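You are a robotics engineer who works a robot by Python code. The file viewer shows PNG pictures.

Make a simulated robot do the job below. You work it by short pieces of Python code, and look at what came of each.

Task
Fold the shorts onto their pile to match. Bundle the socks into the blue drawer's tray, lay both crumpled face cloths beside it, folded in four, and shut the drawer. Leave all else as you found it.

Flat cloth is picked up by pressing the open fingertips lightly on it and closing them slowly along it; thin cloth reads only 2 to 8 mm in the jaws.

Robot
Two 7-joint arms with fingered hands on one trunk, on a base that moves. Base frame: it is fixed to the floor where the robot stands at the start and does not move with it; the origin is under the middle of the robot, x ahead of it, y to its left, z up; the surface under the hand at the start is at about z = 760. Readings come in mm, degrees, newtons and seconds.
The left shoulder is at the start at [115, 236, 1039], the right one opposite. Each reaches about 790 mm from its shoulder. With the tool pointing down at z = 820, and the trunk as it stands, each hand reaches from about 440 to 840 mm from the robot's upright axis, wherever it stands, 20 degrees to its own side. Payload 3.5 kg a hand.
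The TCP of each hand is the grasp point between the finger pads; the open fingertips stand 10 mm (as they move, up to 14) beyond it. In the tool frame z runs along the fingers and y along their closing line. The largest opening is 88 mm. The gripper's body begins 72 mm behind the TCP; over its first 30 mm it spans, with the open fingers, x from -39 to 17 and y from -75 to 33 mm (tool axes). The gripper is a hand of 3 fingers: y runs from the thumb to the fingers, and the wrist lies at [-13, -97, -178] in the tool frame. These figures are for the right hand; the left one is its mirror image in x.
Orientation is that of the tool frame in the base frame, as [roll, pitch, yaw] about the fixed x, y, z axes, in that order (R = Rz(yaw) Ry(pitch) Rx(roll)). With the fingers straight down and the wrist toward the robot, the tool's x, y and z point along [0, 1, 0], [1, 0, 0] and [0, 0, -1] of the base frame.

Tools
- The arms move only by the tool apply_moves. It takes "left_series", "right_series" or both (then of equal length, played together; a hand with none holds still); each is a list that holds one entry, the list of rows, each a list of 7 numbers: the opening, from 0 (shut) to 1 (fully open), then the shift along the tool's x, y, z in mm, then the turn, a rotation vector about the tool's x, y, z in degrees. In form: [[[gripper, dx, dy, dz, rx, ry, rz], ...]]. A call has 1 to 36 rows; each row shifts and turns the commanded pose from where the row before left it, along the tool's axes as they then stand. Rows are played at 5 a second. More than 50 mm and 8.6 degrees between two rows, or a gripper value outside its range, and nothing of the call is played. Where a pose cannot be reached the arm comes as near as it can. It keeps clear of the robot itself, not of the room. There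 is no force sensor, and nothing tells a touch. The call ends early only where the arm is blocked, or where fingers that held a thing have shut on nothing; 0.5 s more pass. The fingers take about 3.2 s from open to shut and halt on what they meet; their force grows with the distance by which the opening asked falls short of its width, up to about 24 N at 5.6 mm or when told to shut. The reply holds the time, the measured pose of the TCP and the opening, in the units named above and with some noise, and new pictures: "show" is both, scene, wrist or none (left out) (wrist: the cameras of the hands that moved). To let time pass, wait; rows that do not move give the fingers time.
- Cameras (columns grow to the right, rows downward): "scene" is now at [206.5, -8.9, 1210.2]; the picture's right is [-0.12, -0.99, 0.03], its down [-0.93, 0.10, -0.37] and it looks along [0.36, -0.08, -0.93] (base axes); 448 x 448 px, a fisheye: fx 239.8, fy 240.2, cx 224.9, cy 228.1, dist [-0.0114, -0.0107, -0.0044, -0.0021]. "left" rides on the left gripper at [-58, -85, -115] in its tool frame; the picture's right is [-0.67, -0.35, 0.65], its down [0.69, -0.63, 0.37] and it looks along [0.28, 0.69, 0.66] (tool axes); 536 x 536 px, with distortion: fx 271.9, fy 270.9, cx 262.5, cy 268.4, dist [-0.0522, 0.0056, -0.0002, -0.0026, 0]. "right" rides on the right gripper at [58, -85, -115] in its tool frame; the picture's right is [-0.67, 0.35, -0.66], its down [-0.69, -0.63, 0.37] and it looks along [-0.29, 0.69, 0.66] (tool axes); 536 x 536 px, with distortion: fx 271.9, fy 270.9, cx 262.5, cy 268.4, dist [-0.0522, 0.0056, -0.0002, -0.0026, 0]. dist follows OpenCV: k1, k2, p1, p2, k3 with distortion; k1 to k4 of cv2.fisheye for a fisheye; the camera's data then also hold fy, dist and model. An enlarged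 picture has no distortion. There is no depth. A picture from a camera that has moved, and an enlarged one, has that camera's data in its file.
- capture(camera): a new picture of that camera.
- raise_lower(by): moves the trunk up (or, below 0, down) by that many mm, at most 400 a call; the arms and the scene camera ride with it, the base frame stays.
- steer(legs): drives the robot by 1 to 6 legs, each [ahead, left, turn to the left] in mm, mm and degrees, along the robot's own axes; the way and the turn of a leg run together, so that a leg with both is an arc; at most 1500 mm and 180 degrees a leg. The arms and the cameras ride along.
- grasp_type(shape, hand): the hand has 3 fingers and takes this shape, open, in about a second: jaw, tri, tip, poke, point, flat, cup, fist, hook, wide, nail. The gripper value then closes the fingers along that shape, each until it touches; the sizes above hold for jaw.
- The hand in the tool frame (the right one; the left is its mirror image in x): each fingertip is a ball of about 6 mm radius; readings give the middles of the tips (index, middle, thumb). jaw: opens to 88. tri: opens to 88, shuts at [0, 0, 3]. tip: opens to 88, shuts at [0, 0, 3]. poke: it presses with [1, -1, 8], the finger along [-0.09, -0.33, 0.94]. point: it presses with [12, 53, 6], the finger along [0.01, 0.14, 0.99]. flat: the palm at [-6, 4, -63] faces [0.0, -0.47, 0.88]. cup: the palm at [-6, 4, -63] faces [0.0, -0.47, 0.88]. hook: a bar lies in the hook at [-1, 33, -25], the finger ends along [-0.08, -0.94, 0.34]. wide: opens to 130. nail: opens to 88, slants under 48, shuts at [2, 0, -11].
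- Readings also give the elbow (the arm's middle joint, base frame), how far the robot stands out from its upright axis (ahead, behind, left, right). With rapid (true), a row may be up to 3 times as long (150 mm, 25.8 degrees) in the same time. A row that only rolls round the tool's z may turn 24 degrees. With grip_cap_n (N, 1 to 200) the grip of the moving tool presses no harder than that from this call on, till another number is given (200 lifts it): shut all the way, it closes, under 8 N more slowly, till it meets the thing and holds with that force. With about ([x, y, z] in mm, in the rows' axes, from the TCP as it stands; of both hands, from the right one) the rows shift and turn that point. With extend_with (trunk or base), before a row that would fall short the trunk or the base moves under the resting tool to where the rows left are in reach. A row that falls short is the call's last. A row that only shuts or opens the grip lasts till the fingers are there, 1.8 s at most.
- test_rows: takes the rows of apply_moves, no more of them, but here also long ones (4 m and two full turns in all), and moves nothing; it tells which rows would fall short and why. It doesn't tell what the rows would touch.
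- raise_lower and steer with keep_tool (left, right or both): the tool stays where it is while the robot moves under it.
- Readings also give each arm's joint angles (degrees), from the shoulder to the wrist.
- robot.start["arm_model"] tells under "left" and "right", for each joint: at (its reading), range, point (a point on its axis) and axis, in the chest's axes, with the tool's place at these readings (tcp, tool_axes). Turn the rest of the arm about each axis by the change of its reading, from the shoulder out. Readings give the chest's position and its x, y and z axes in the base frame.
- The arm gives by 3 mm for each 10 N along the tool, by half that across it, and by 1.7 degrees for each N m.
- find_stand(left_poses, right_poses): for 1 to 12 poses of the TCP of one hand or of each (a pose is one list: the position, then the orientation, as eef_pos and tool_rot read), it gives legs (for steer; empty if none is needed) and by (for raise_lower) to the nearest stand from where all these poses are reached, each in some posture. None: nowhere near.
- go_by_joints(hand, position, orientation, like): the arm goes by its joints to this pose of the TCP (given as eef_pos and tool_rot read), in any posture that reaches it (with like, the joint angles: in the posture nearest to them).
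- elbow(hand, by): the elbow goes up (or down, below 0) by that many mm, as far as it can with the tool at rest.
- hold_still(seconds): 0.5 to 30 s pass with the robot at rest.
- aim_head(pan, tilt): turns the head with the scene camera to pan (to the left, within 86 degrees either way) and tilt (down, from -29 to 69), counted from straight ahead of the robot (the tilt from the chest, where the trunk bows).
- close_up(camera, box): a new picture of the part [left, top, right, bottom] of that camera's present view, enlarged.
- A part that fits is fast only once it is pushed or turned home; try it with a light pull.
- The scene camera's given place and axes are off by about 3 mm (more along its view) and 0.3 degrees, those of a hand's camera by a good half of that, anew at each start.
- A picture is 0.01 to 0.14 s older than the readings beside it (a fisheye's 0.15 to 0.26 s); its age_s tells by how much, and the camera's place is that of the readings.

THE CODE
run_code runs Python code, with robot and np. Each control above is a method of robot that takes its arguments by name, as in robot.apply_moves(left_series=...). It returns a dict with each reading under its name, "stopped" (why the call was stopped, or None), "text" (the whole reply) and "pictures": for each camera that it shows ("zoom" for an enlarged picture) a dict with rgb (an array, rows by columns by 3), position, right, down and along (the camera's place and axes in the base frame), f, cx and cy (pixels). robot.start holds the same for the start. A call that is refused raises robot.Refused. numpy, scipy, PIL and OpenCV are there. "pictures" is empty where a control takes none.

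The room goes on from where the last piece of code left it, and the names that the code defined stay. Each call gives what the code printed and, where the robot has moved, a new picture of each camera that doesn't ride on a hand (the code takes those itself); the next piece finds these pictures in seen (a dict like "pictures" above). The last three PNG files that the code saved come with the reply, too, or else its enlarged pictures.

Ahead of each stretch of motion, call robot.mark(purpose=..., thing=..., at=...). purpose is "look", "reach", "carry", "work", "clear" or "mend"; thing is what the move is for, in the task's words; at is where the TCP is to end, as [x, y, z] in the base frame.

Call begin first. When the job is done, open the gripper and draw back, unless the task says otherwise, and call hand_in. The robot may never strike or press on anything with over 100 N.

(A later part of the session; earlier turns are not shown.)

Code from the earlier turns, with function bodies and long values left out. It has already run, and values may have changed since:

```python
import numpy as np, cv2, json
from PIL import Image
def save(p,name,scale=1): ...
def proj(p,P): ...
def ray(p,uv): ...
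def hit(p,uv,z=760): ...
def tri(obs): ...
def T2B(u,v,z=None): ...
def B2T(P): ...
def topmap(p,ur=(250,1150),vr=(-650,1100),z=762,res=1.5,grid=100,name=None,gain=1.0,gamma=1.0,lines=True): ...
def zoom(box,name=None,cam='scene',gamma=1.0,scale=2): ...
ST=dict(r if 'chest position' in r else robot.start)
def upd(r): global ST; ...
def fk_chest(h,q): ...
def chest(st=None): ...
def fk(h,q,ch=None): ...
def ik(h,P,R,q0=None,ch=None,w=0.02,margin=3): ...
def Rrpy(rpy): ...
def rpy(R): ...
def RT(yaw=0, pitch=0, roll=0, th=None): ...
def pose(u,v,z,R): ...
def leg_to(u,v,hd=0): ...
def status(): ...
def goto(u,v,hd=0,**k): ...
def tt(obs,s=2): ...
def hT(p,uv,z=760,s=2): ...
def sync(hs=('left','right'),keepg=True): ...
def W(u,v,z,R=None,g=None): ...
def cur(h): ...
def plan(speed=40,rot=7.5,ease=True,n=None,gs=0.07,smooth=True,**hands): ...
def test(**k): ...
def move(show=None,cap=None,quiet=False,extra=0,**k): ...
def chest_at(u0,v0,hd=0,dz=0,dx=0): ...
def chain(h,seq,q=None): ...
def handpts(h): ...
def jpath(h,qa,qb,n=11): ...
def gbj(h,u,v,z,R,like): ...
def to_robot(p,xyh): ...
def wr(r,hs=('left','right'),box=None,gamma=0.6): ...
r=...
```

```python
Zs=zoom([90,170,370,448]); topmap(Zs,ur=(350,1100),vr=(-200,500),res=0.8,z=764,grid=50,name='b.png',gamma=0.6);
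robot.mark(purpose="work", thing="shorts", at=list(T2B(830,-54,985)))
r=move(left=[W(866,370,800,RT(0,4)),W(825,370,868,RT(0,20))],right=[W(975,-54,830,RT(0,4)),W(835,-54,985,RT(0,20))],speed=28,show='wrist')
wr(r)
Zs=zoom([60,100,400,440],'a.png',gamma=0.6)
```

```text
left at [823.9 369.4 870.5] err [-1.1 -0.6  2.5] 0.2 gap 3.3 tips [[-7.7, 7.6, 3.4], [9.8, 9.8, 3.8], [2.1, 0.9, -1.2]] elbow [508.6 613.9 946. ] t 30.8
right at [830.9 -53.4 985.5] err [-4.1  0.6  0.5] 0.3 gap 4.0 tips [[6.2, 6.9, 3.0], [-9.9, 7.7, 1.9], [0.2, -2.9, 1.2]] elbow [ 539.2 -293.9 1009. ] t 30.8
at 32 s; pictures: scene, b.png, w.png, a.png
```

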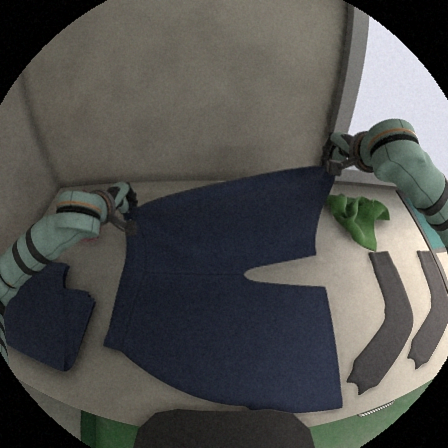

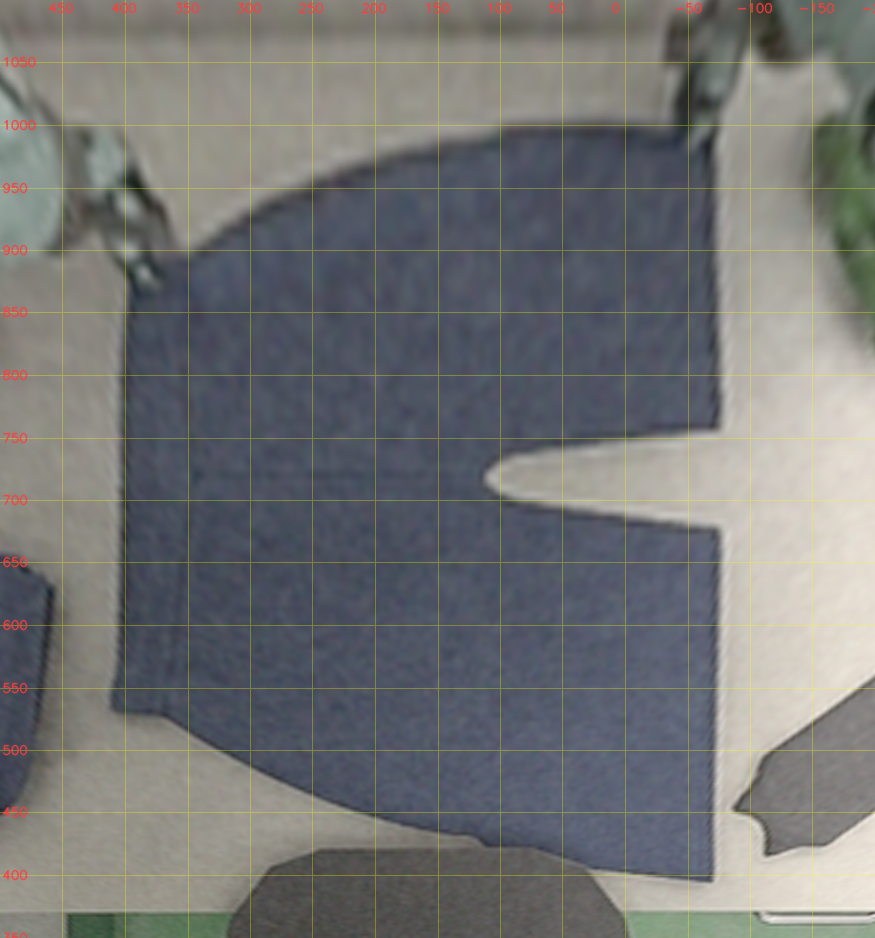

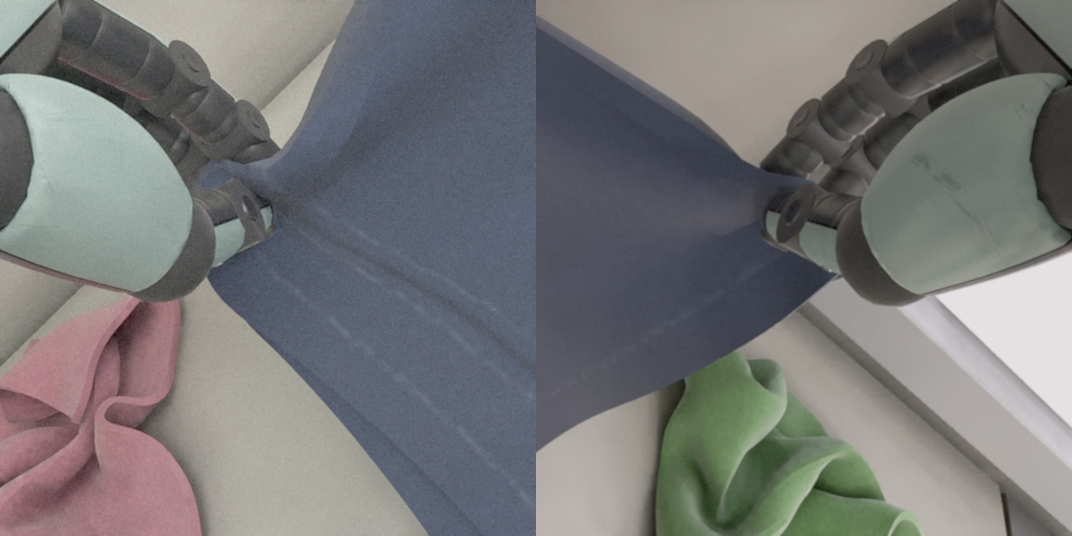

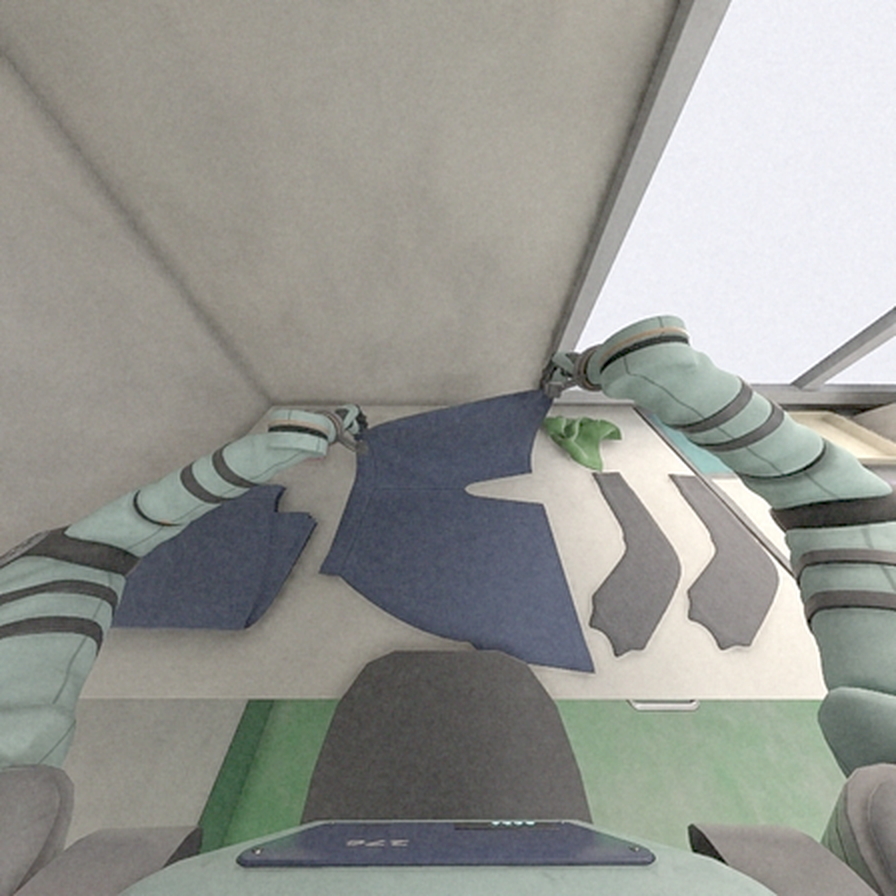

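```python
robot.mark(purpose="work", thing="shorts", at=list(T2B(455,-48,785)))
r=goto(5,157); sync()
Zs=zoom([90,90,360,360],'a.png',gamma=0.6)
topmap(Zs,ur=(350,1100),vr=(-200,500),res=0.8,z=764,grid=50,name='b.png',gamma=0.6);
test(left=[W(590,373,840,RT(0,30)),W(575,375,790,RT(0,35))],right=[W(520,-50,915,RT(0,30)),W(455,-48,790,RT(0,35))])
```

```text
t 33.7 stop None base uv [  7.3 156. ] hd -0.1 chest z 1041.0 [-127.0, 327.0]
  left [619.6 369.  869.8] [160.0, 0.2, 112.7] gap 3.3 q [58.5, 62.1, -36.0, 119.3, 53.1, -88.6, 88.1]
  right [627.  -53.8 984.8] [159.8, 0.1, 113.0] gap 4.0 q [74.3, 65.0, -32.9, 116.7, 73.3, -100.7, 88.5]
9 rows: right hand would fall short: row 5, 6, 7, 8, 9 (row 5: joint 4 at its end (1 is at the shoulder); short by 30.0 mm and 2.0 degrees; the last pose is in reach with the trunk moved by 50.0 mm; with extend_with the robot looks for a place from which the rows are in reach)
left fingertips at the last pose, as now bent (base frame): [[394.0, 565.0, 792.0], [390.0, 581.0, 793.0], [384.0, 570.0, 792.0]]
right fingertips at the last pose, as now bent (base frame): [[445.0, 142.0, 791.0], [450.0, 128.0, 792.0], [438.0, 133.0, 787.0]]
at 35 s; pictures: scene, a.png, b.png
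```

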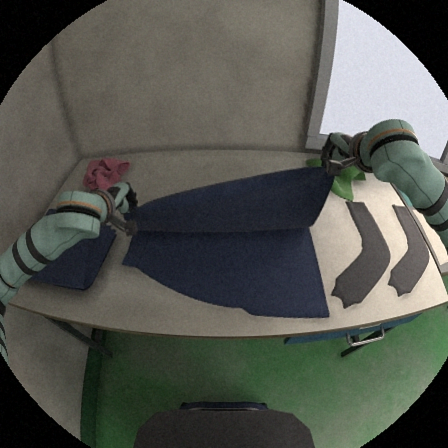

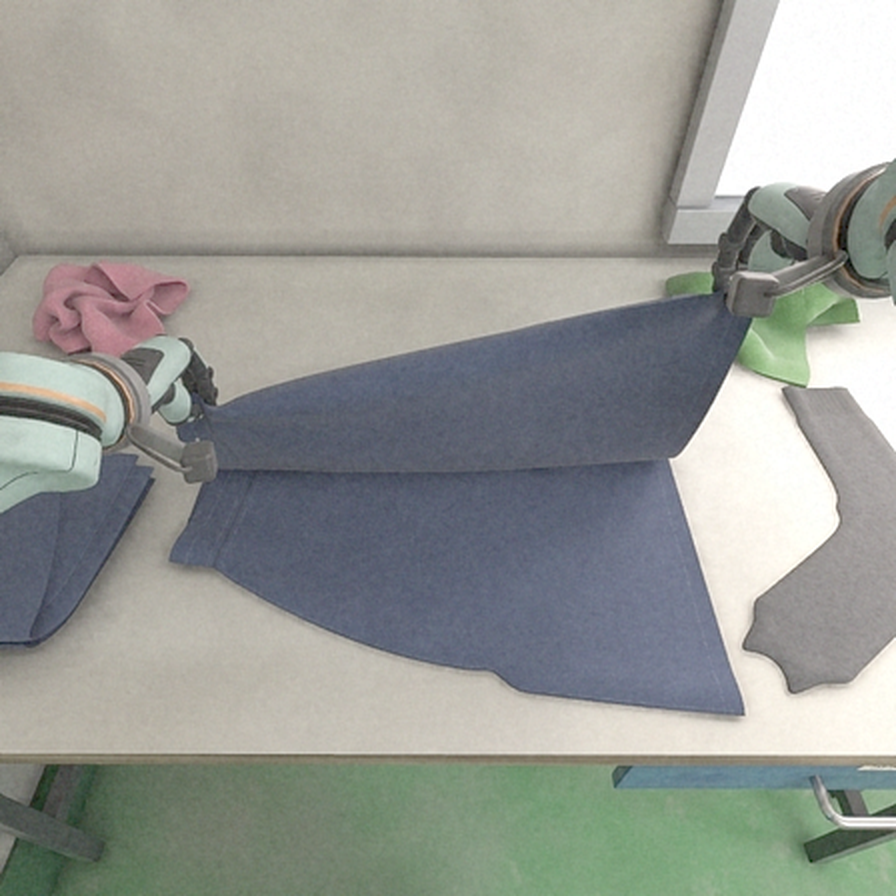

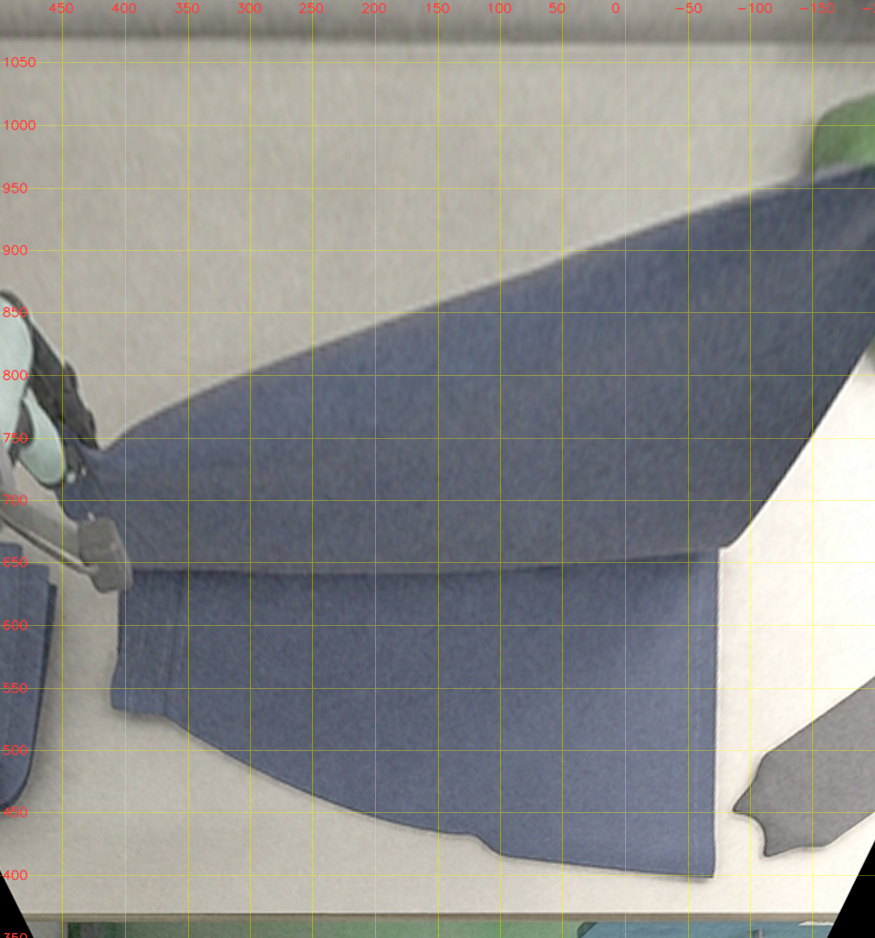

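```python
def wfull(gamma=0.6,name='w.png'):
    ims=[];out={}
    for h in('left','right'):
        p=robot.capture(camera=h)['pictures'][h]; out[h]=p
        ims.append(((np.asarray(p['rgb'])/255.)**gamma*255).astype(np.uint8))
    Image.fromarray(np.hstack(ims)).save(name); return out
WF=wfull()
Zs=zoom([105,180,205,280],'a.png',gamma=0.55)
Zs=zoom([260,140,370,250],'b.png',gamma=0.55)
```

```text
at 35 s; pictures: w.png, a.png, b.png
```

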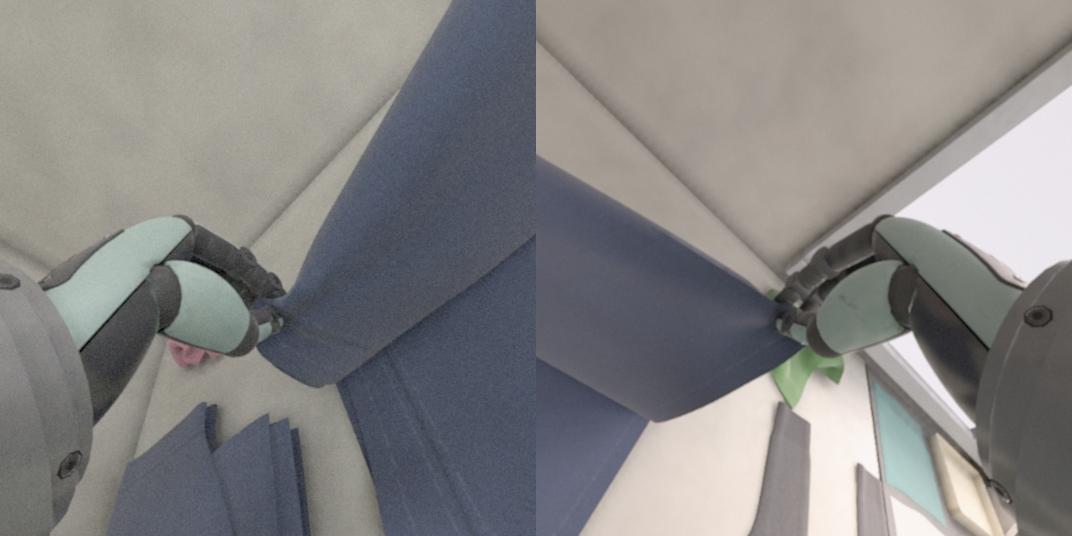

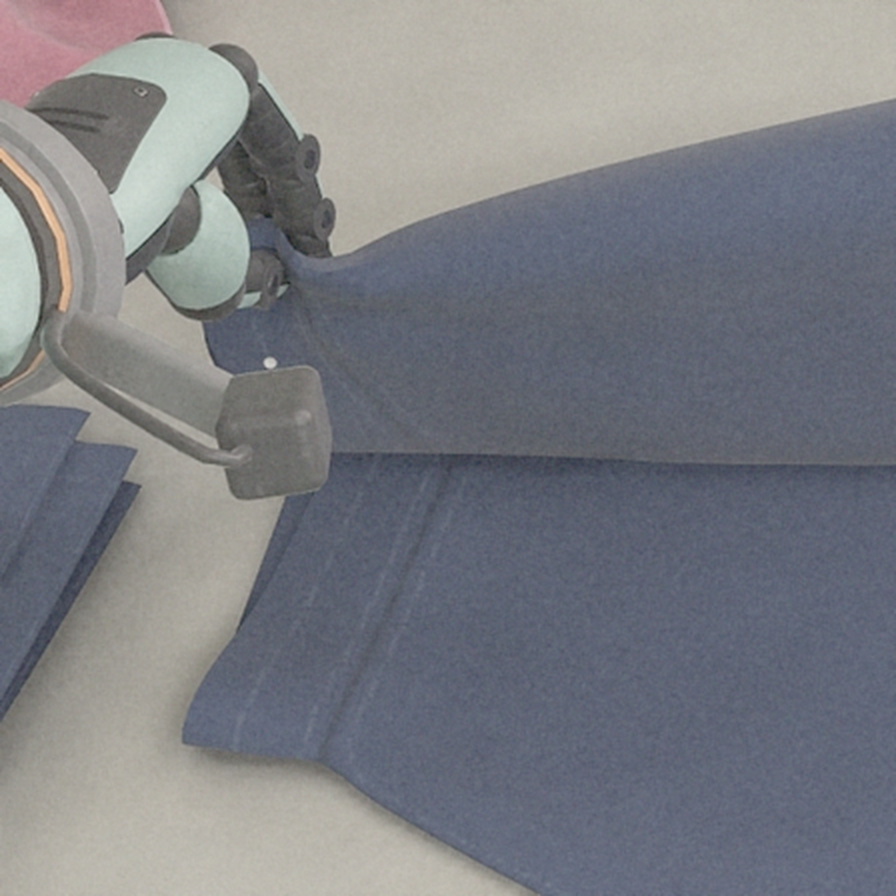

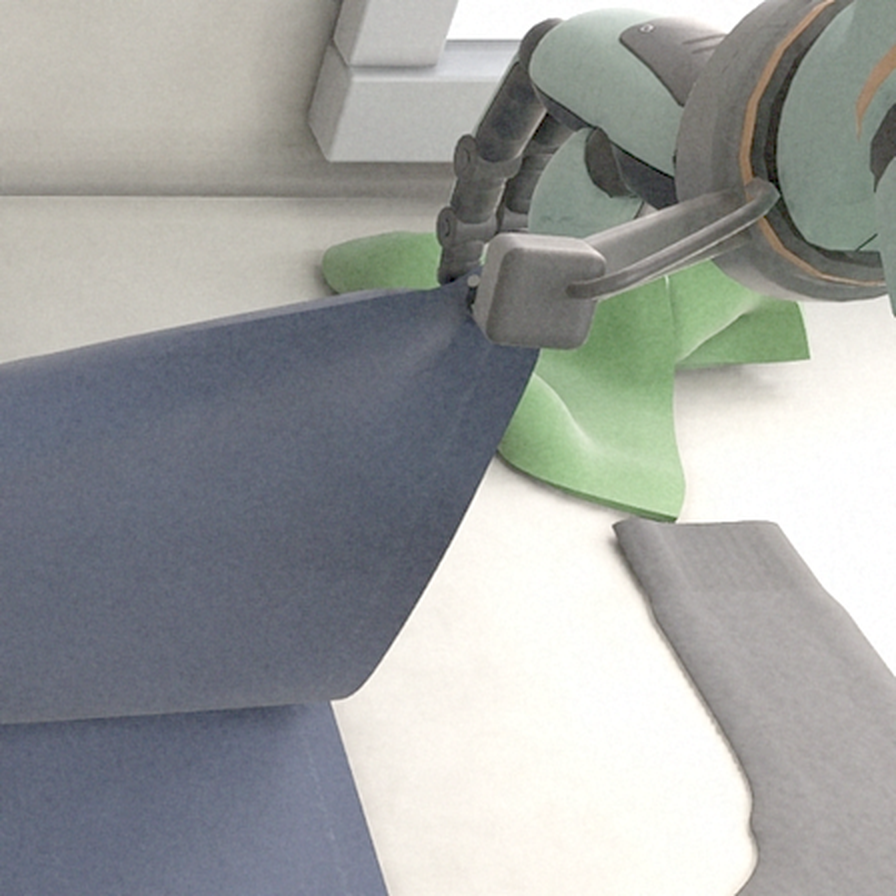

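```python
r=upd(robot.raise_lower(by=110,keep_tool='both')); status(); print(ST['chest position'],ST['chest axes']); sync()
L=[W(590,374,840,RT(0,32)),W(570,377,805,RT(0,42))]; Rr=[W(525,-50,910,RT(0,32)),W(450,-46,812,RT(0,42))]
t=test(left=L,right=Rr)
if 'every row' in t['text']:
    r=move(left=L,right=Rr,speed=25)
    Zs=zoom([100,150,370,420],'a.png',gamma=0.55)
    topmap(Zs,ur=(350,850),vr=(-200,500),res=0.7,z=768,grid=50,name='b.png',gamma=0.55); WF=wfull()
```

```text
t 37.3 stop None base uv [  7.4 156. ] hd -0.1 chest z 1159.2 [-237.0, 217.0]
  left [619.5 369.  869.6] [160.0, 0.2, 112.7] gap 3.3 q [46.8, 50.3, -47.7, 99.7, 30.9, -66.8, 83.2]
  right [626.8 -53.5 983.8] [159.9, 0.1, 113.0] gap 4.0 q [56.8, 55.0, -42.4, 106.0, 49.6, -80.8, 82.1]
[-41.6, 150.2, 1159.2] [[0.913, 0.3863, -0.131], [-0.3897, 0.921, 0.0], [0.1207, 0.051, 0.9914]]
9 rows: every row is in reach
left fingertips at the last pose, as now bent (base frame): [[388.0, 565.0, 808.0], [385.0, 581.0, 809.0], [378.0, 570.0, 807.0]]
right fingertips at the last pose, as now bent (base frame): [[440.0, 142.0, 815.0], [445.0, 127.0, 815.0], [434.0, 133.0, 810.0]]
left at [569.5 376.3 805.5] err [-0.5 -0.7  0.5] 0.1 gap 3.3 tips [[-7.7, 7.6, 3.4], [9.8, 9.8, 3.8], [2.1, 0.9, -1.2]] elbow [168.3 575.8 940. ] t 40.3
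right at [449.2 -45.7 812.9] err [-0.8  0.3  0.9] 0.3 gap 3.6 tips [[6.2, 6.9, 3.0], [-9.9, 7.7, 1.9], [0.2, -2.9, 1.2]] elbow [ 118.8 -300.5  953. ] t 40.3
at 41 s; pictures: scene, a.png, b.png, w.png
```

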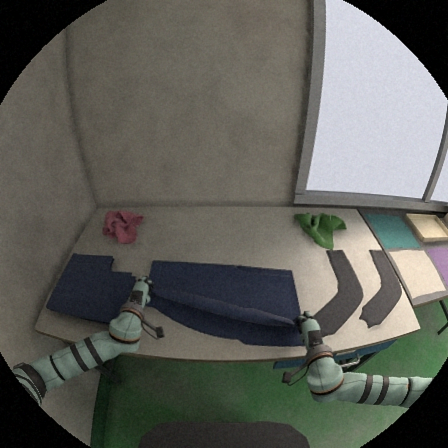

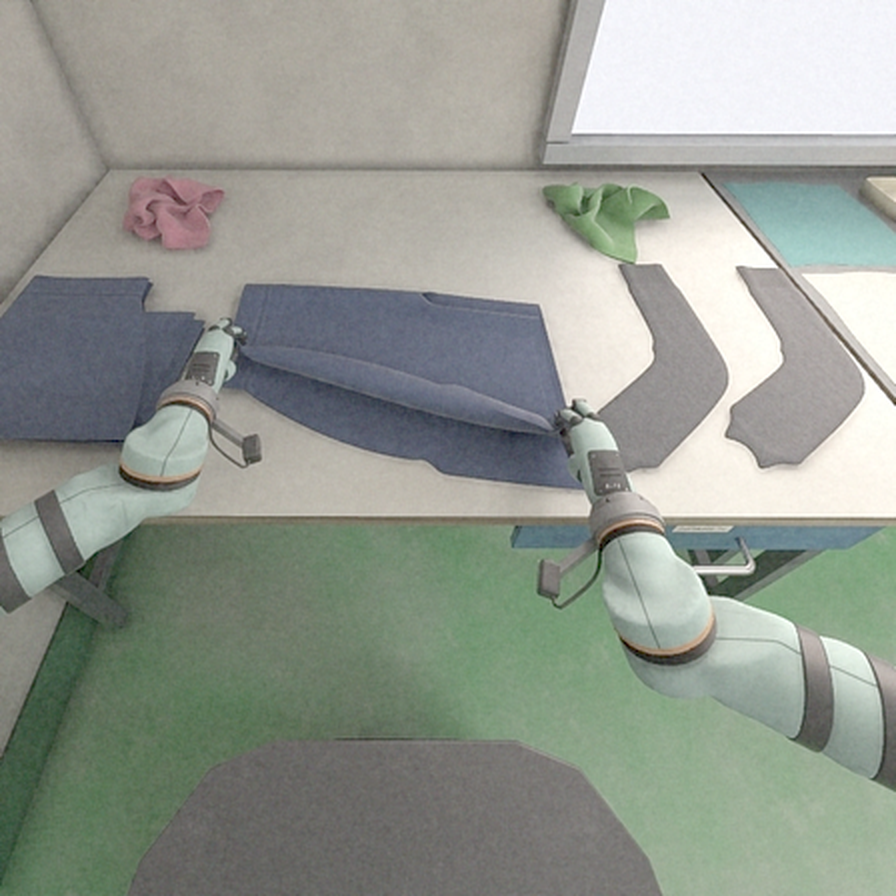

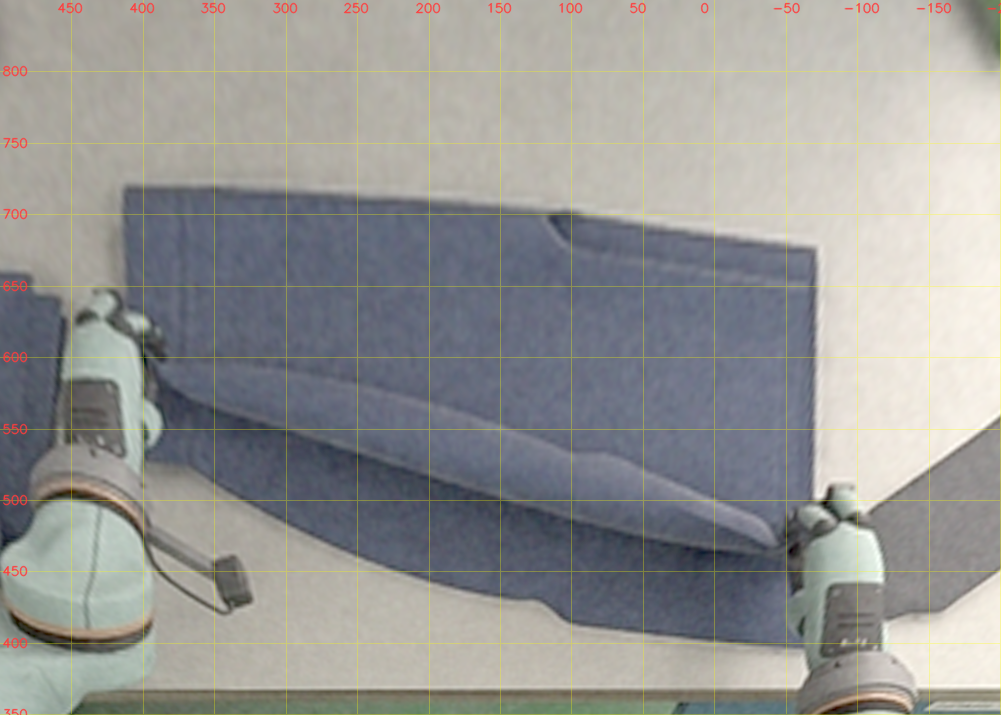

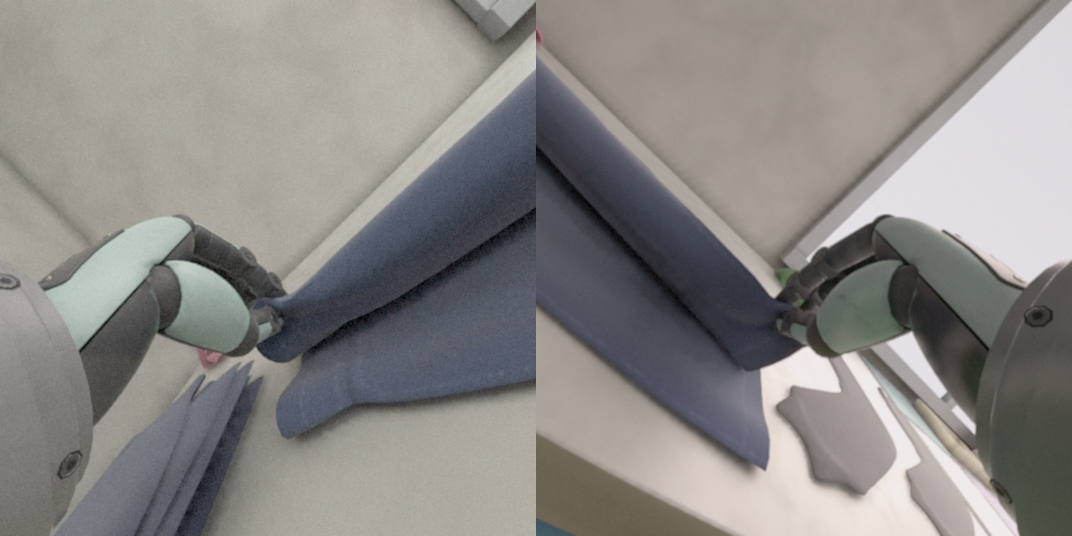

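```python
L=[W(622,377,858,RT(0,68))]; Rr=[W(505,-46,900,RT(0,80))]
t=test(left=L,right=Rr)
print(chain('left',[(622,377,858,RT(0,68),(7,156))])); print(chain('right',[(505,-46,900,RT(0,80),(7,156))]))
if 'every row' in t['text']:
    r=move(left=L,right=Rr,speed=20,rot=6)
    r=upd(robot.aim_head(pan=0,tilt=48))
    Zs=zoom([100,110,370,380],'a.png',gamma=0.55)
    topmap(Zs,ur=(350,850),vr=(-200,500),res=0.7,z=768,grid=50,name='b.png',gamma=0.55); WF=wfull()
```

```text
8 rows: every row is in reach
left fingertips at the last pose, as now bent (base frame): [[434.0, 584.0, 864.0], [430.0, 600.0, 866.0], [425.0, 590.0, 860.0]]
right fingertips at the last pose, as now bent (base frame): [[487.0, 161.0, 907.0], [492.0, 147.0, 907.0], [486.0, 154.0, 898.0]]
left (622, 377, 858) (7, 156) e 0 [ 33.  39. -52.  81. -63. -62. 145.] elb [208. 549. 944.]
[ 33.1  38.9 -52.2  81.3 -63.3 -61.8 144.6]
right (505, -46, 900) (7, 156) e 0 [ 24.  46. -60. 103. -64. -86. 146.] elb [ 161. -276.  944.]
[ 23.7  46.2 -59.8 103.3 -64.  -86.1 146.4]
left at [621.5 375.9 858.6] err [-0.5 -1.1  0.6] 0.2 gap 3.3 tips [[-6.3, 5.4, 2.8], [9.8, 9.8, 3.8], [2.1, 0.9, -1.2]] elbow [190.7 541.4 926. ] t 43.4
right at [505.1 -46.1 901.4] err [ 0.1 -0.1  1.4] 0.1 gap 3.6 tips [[6.2, 6.9, 3.0], [-9.9, 7.7, 1.9], [0.2, -2.9, 1.2]] elbow [ 144.8 -272.4  934. ] t 43.4
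at 45 s; pictures: scene, a.png, b.png, w.png
```

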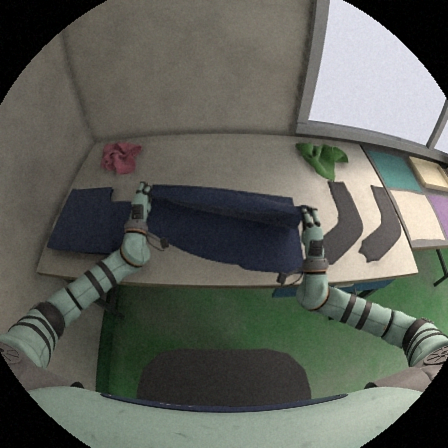

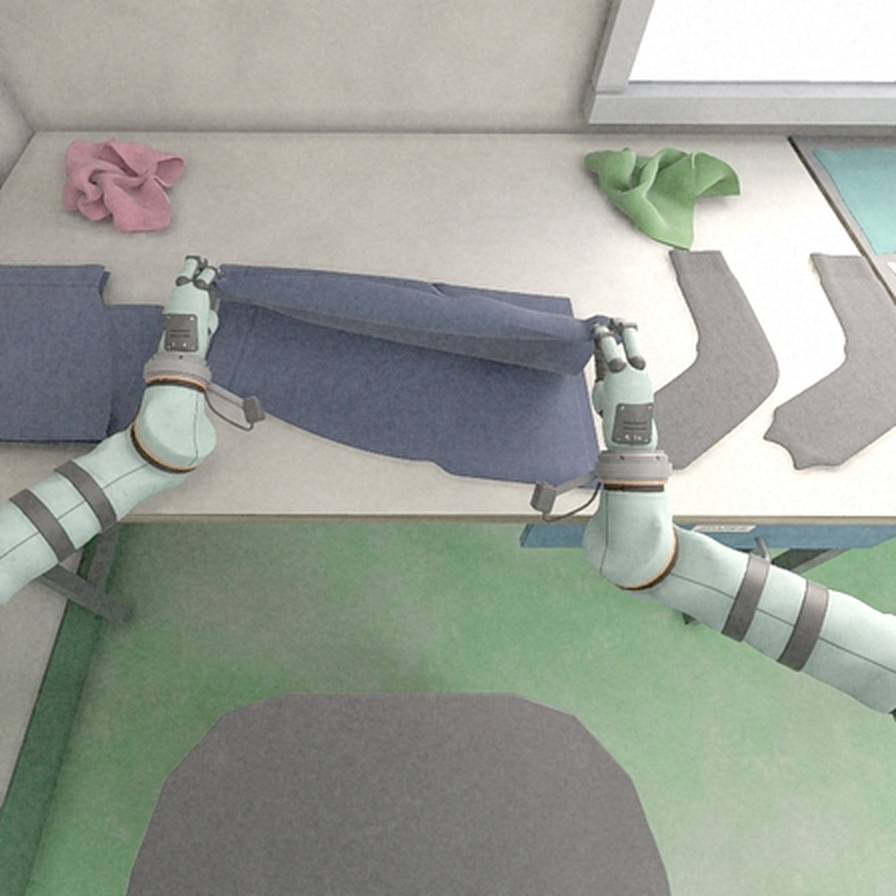

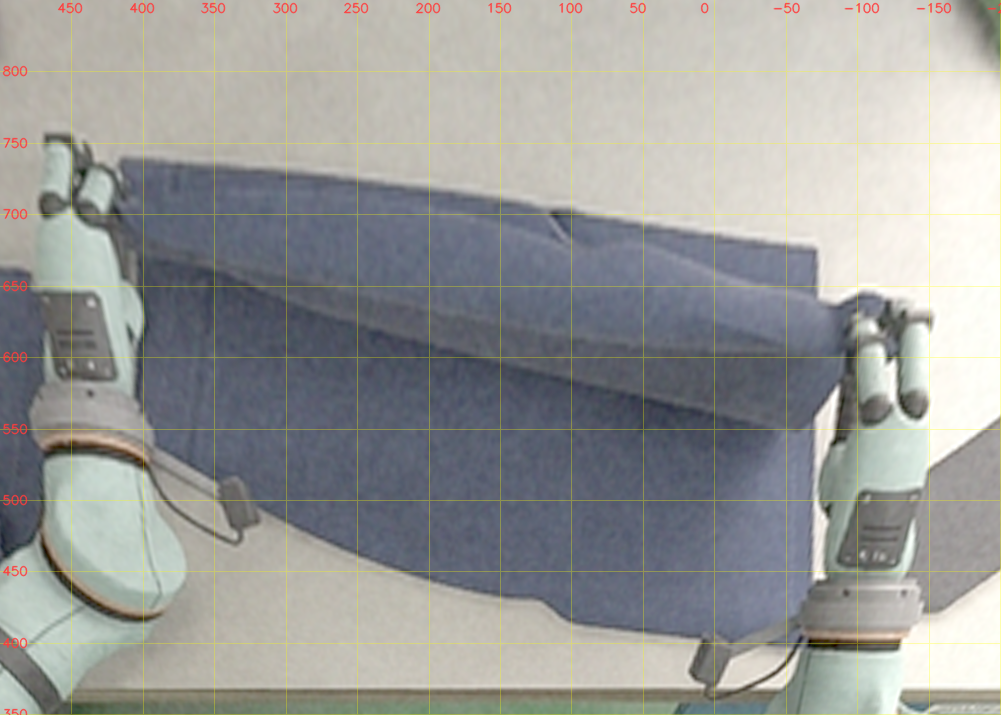

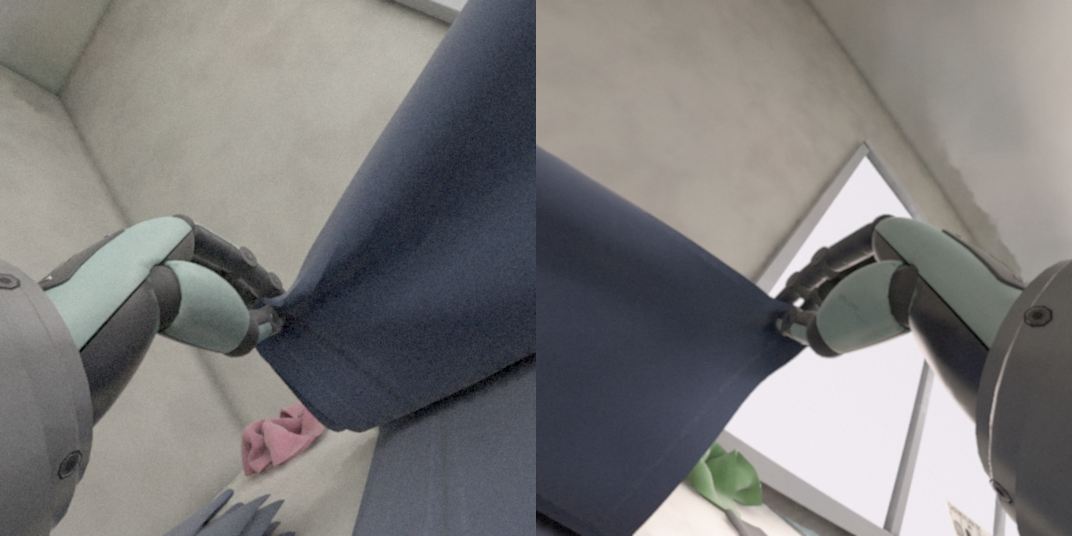

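```python
robot.mark(purpose="mend", thing="shorts", at=list(T2B(472,-46,792)))
L=[W(690,376,895,RT(0,60)),W(650,377,878,RT(0,55)),W(612,378,835,RT(0,50)),W(592,378,795,RT(0,42))]
Rr=[W(685,-48,1008,RT(0,60)),W(600,-47,985,RT(0,55)),W(515,-46,890,RT(0,50)),W(474,-45,795,RT(0,42))]
t=test(left=L,right=Rr,speed=30)
if 'every row' in t['text']:
    r=move(left=L,right=Rr,speed=30)
    Zs=zoom([100,130,340,370],'a.png',gamma=0.55)
    topmap(Zs,ur=(350,850),vr=(-200,500),res=0.7,z=768,grid=50,name='b.png',gamma=0.55); wr(r)
```

```text
20 rows: every row is in reach
left fingertips at the last pose, as now bent (base frame): [[407.0, 574.0, 797.0], [405.0, 590.0, 799.0], [398.0, 580.0, 797.0]]
right fingertips at the last pose, as now bent (base frame): [[461.0, 152.0, 798.0], [467.0, 138.0, 799.0], [456.0, 143.0, 793.0]]
left at [592.1 378.1 796. ] err [0.1 0.1 1. ] 0.3 gap 3.0 tips [[-6.3, 5.4, 2.8], [9.8, 9.8, 3.8], [2.1, 0.9, -1.2]] elbow [182.  564.6 938. ] t 49.1
right at [473.9 -44.2 796.6] err [-0.1  0.8  1.6] 0.4 gap 3.6 tips [[6.2, 6.9, 3.0], [-9.9, 7.7, 1.9], [0.2, -2.9, 1.2]] elbow [ 137.9 -291.2  950. ] t 49.1
at 49 s; pictures: scene, a.png, b.png, w.png
```

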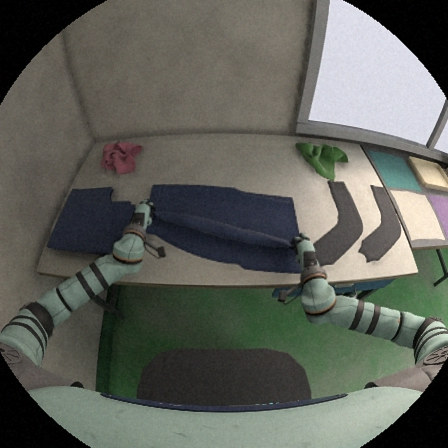

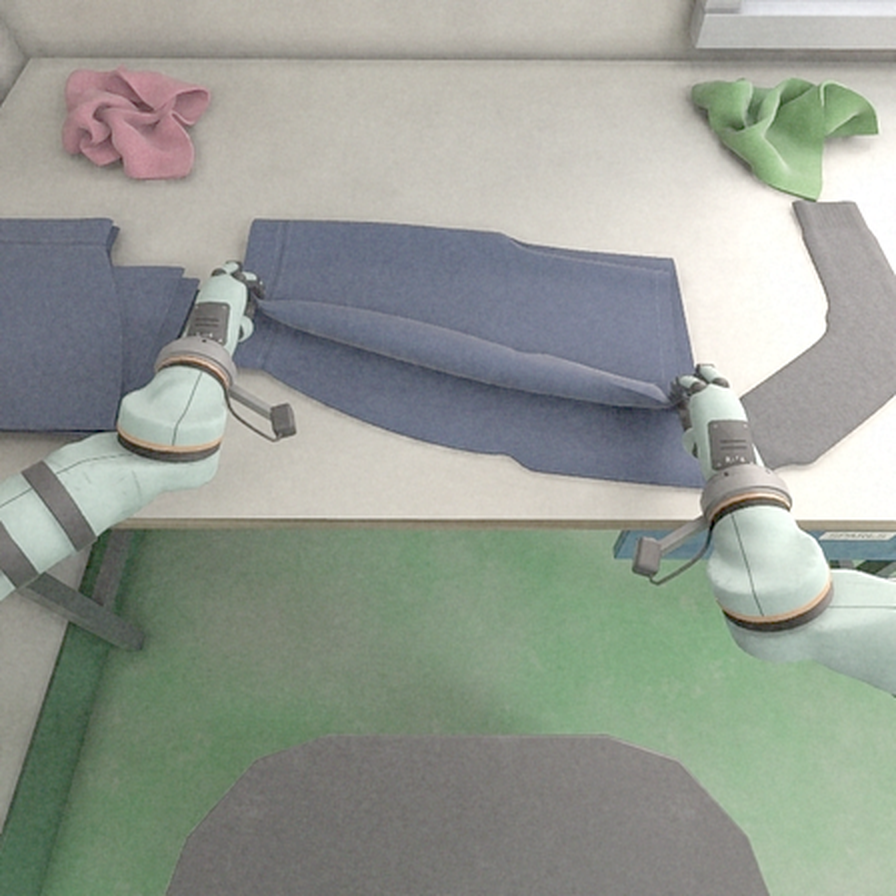

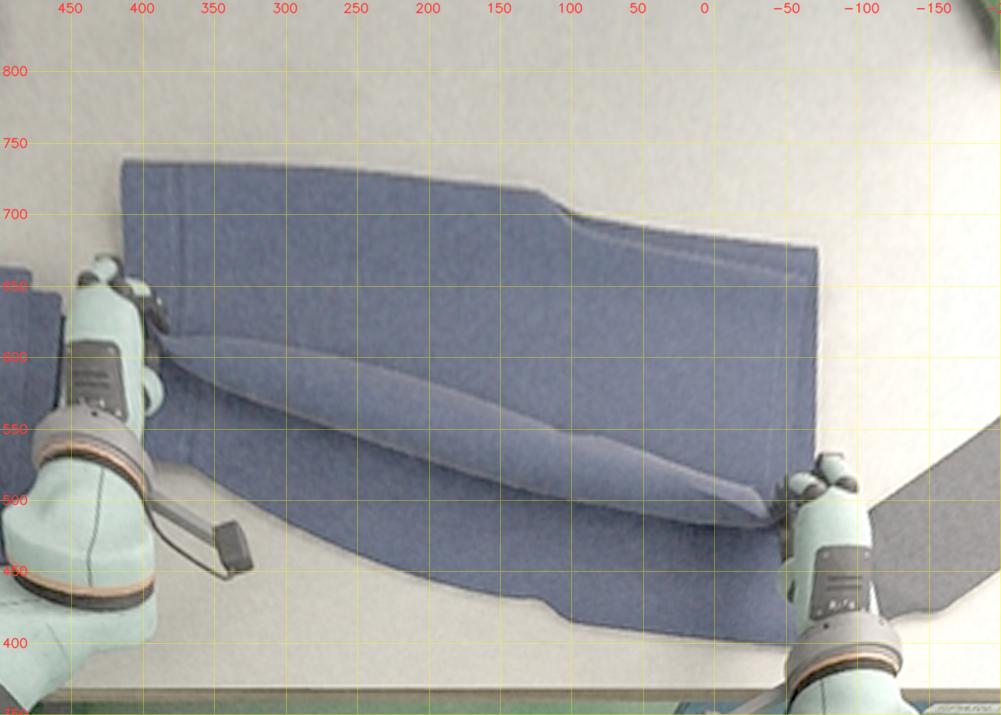

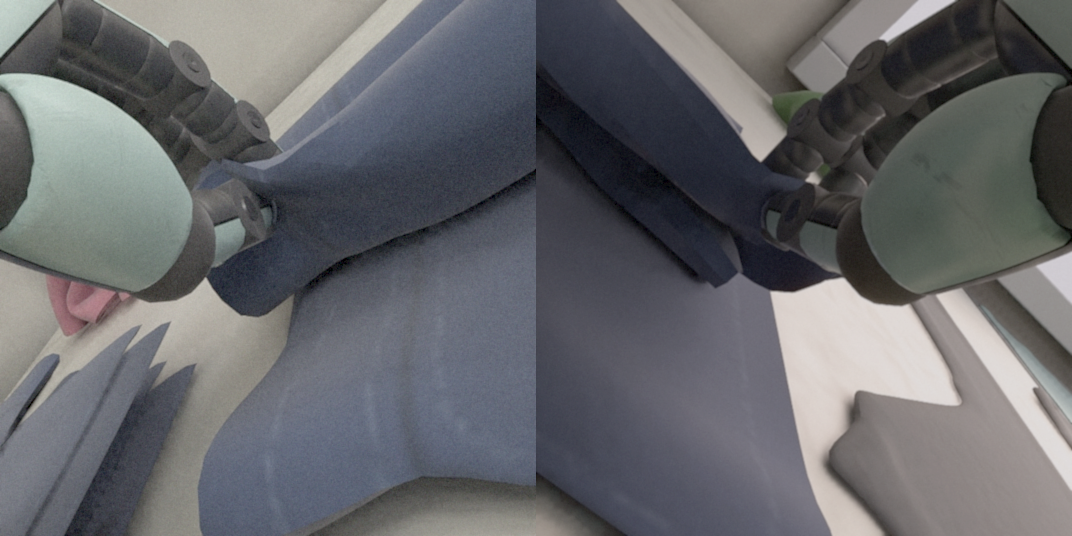

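```python
Zs=zoom([240,185,320,265],'a.png',gamma=0.5)
Zr=zoom([60,200,300,440],'b.png',cam='right',gamma=0.45)
WF=wfull(0.5)
```

```text
at 49 s; pictures: a.png, b.png, w.png
```

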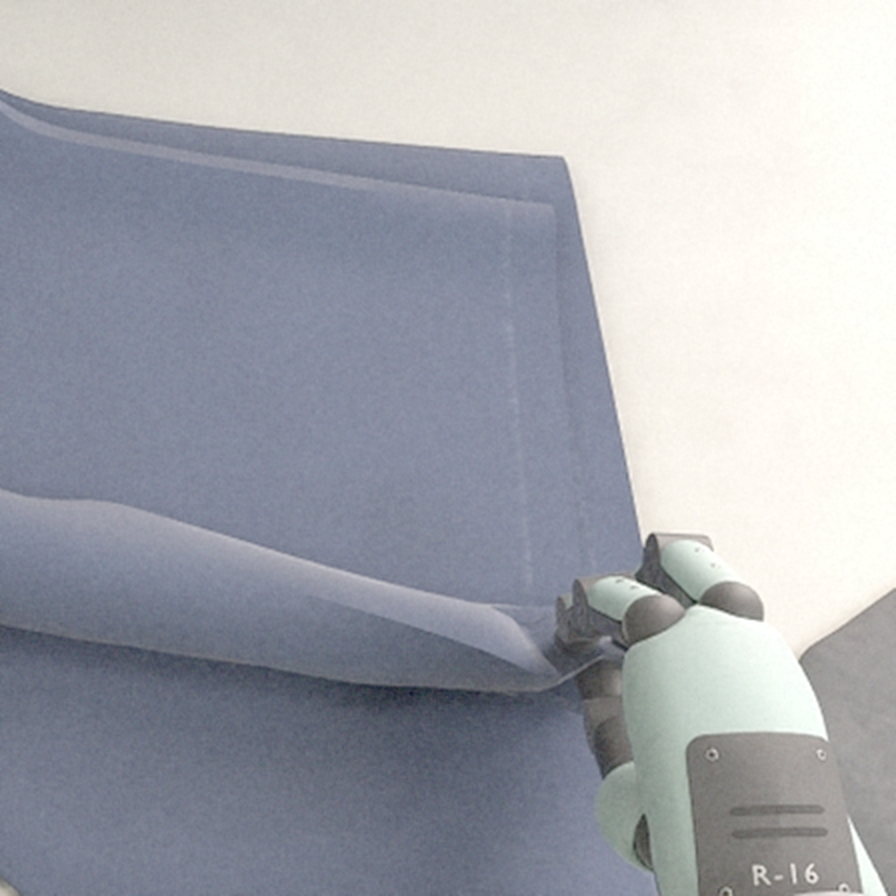

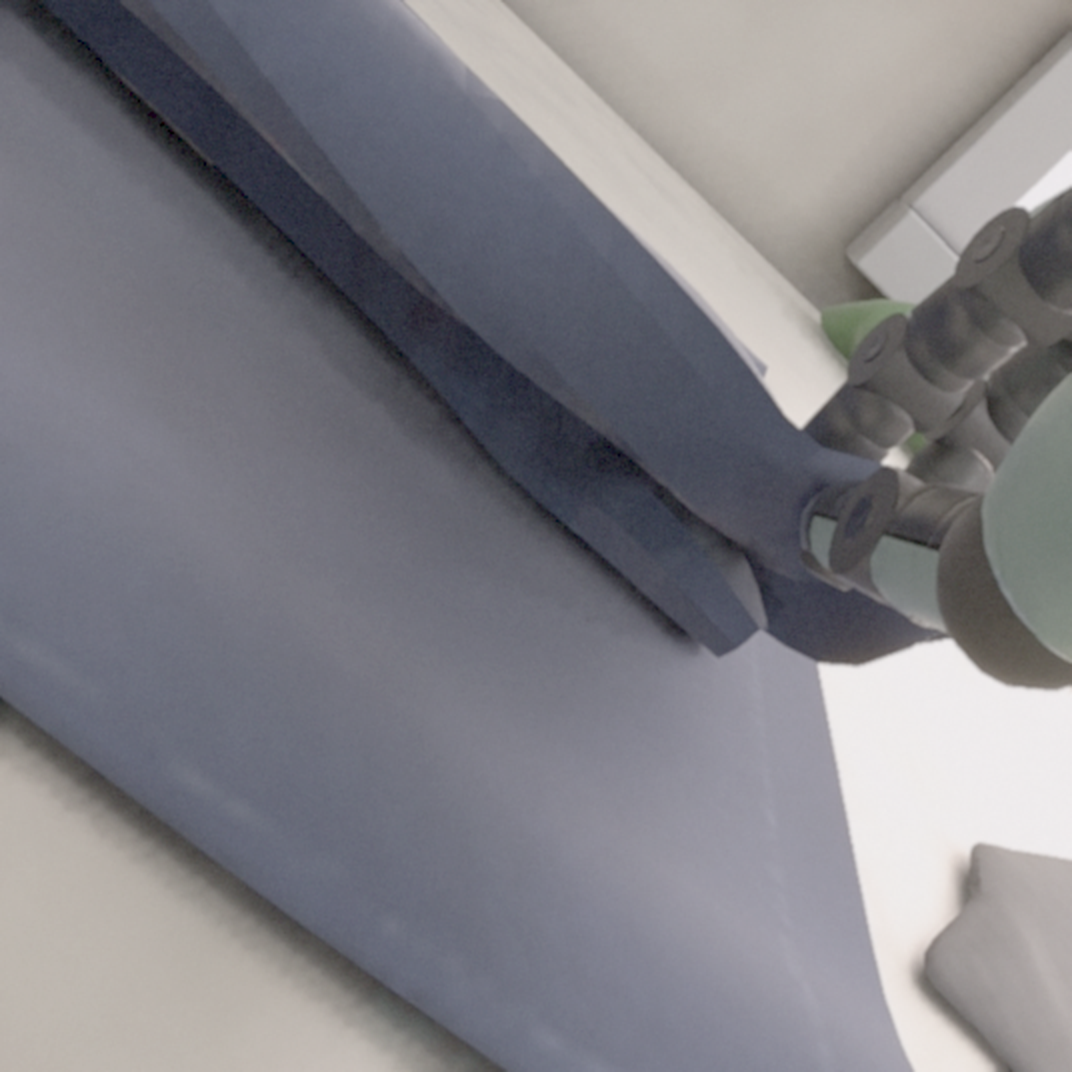

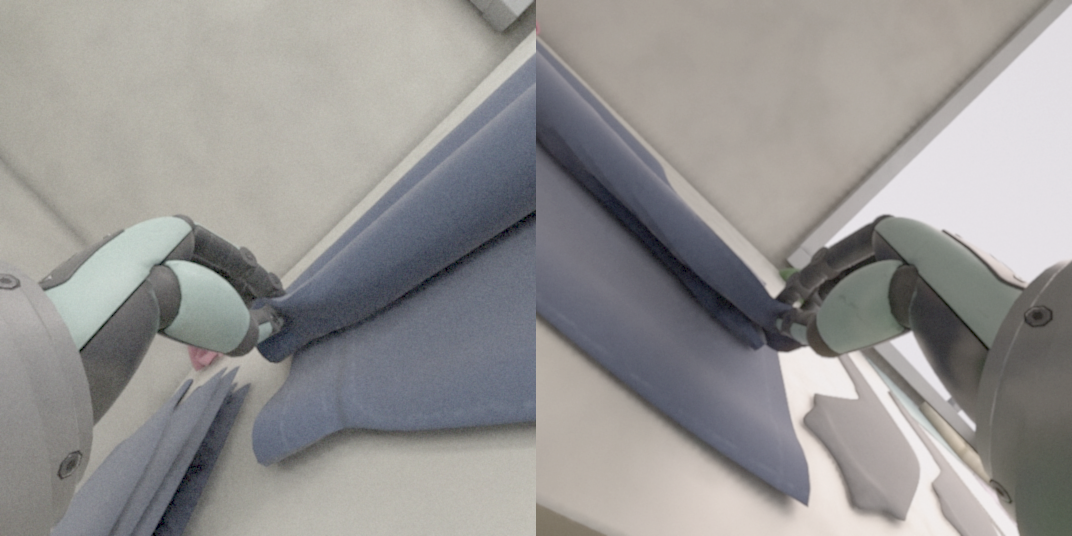

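```python
robot.mark(purpose="clear", thing="shorts", at=list(T2B(385,-45,800)))
L=[W(586,378,794,RT(0,36),0.32),W(505,378,792,RT(0,25),0.36)]
Rr=[W(466,-45,794,RT(0,36),0.32),W(385,-45,792,RT(0,25),0.36)]
t=test(left=L,right=Rr,speed=18,gs=0.06)
if 'every row' in t['text']:
    r=move(left=L,right=Rr,speed=18,gs=0.06)
    Zs=zoom([100,130,340,370],'a.png',gamma=0.55)
    topmap(Zs,ur=(350,850),vr=(-200,500),res=0.7,z=768,grid=50,name='b.png',gamma=0.55); WF=wfull(0.5)
```

```text
12 rows: every row is in reach
left fingertips at the last pose, as now bent (base frame): [[328.0, 540.0, 792.0], [325.0, 557.0, 793.0], [318.0, 546.0, 794.0]]
right fingertips at the last pose, as now bent (base frame): [[380.0, 118.0, 793.0], [385.0, 104.0, 794.0], [373.0, 108.0, 791.0]]
left at [505.  378.1 792.6] err [-0.   0.1  0.6] 0.1 gap 29.0 tips [[-5.1, 21.4, 3.5], [8.7, 22.5, 3.8], [0.5, -22.1, 3.6]] elbow [156.9 605.5 963. ] t 52.8
right at [387.8 -45.1 792.9] err [ 2.8 -0.1  0.9] 0.1 gap 30.4 tips [[5.3, 21.2, 3.2], [-8.9, 20.9, 2.5], [-1.0, -22.7, 3.1]] elbow [ 106.3 -314.8  965. ] t 52.8
at 53 s; pictures: scene, a.png, b.png, w.png
```

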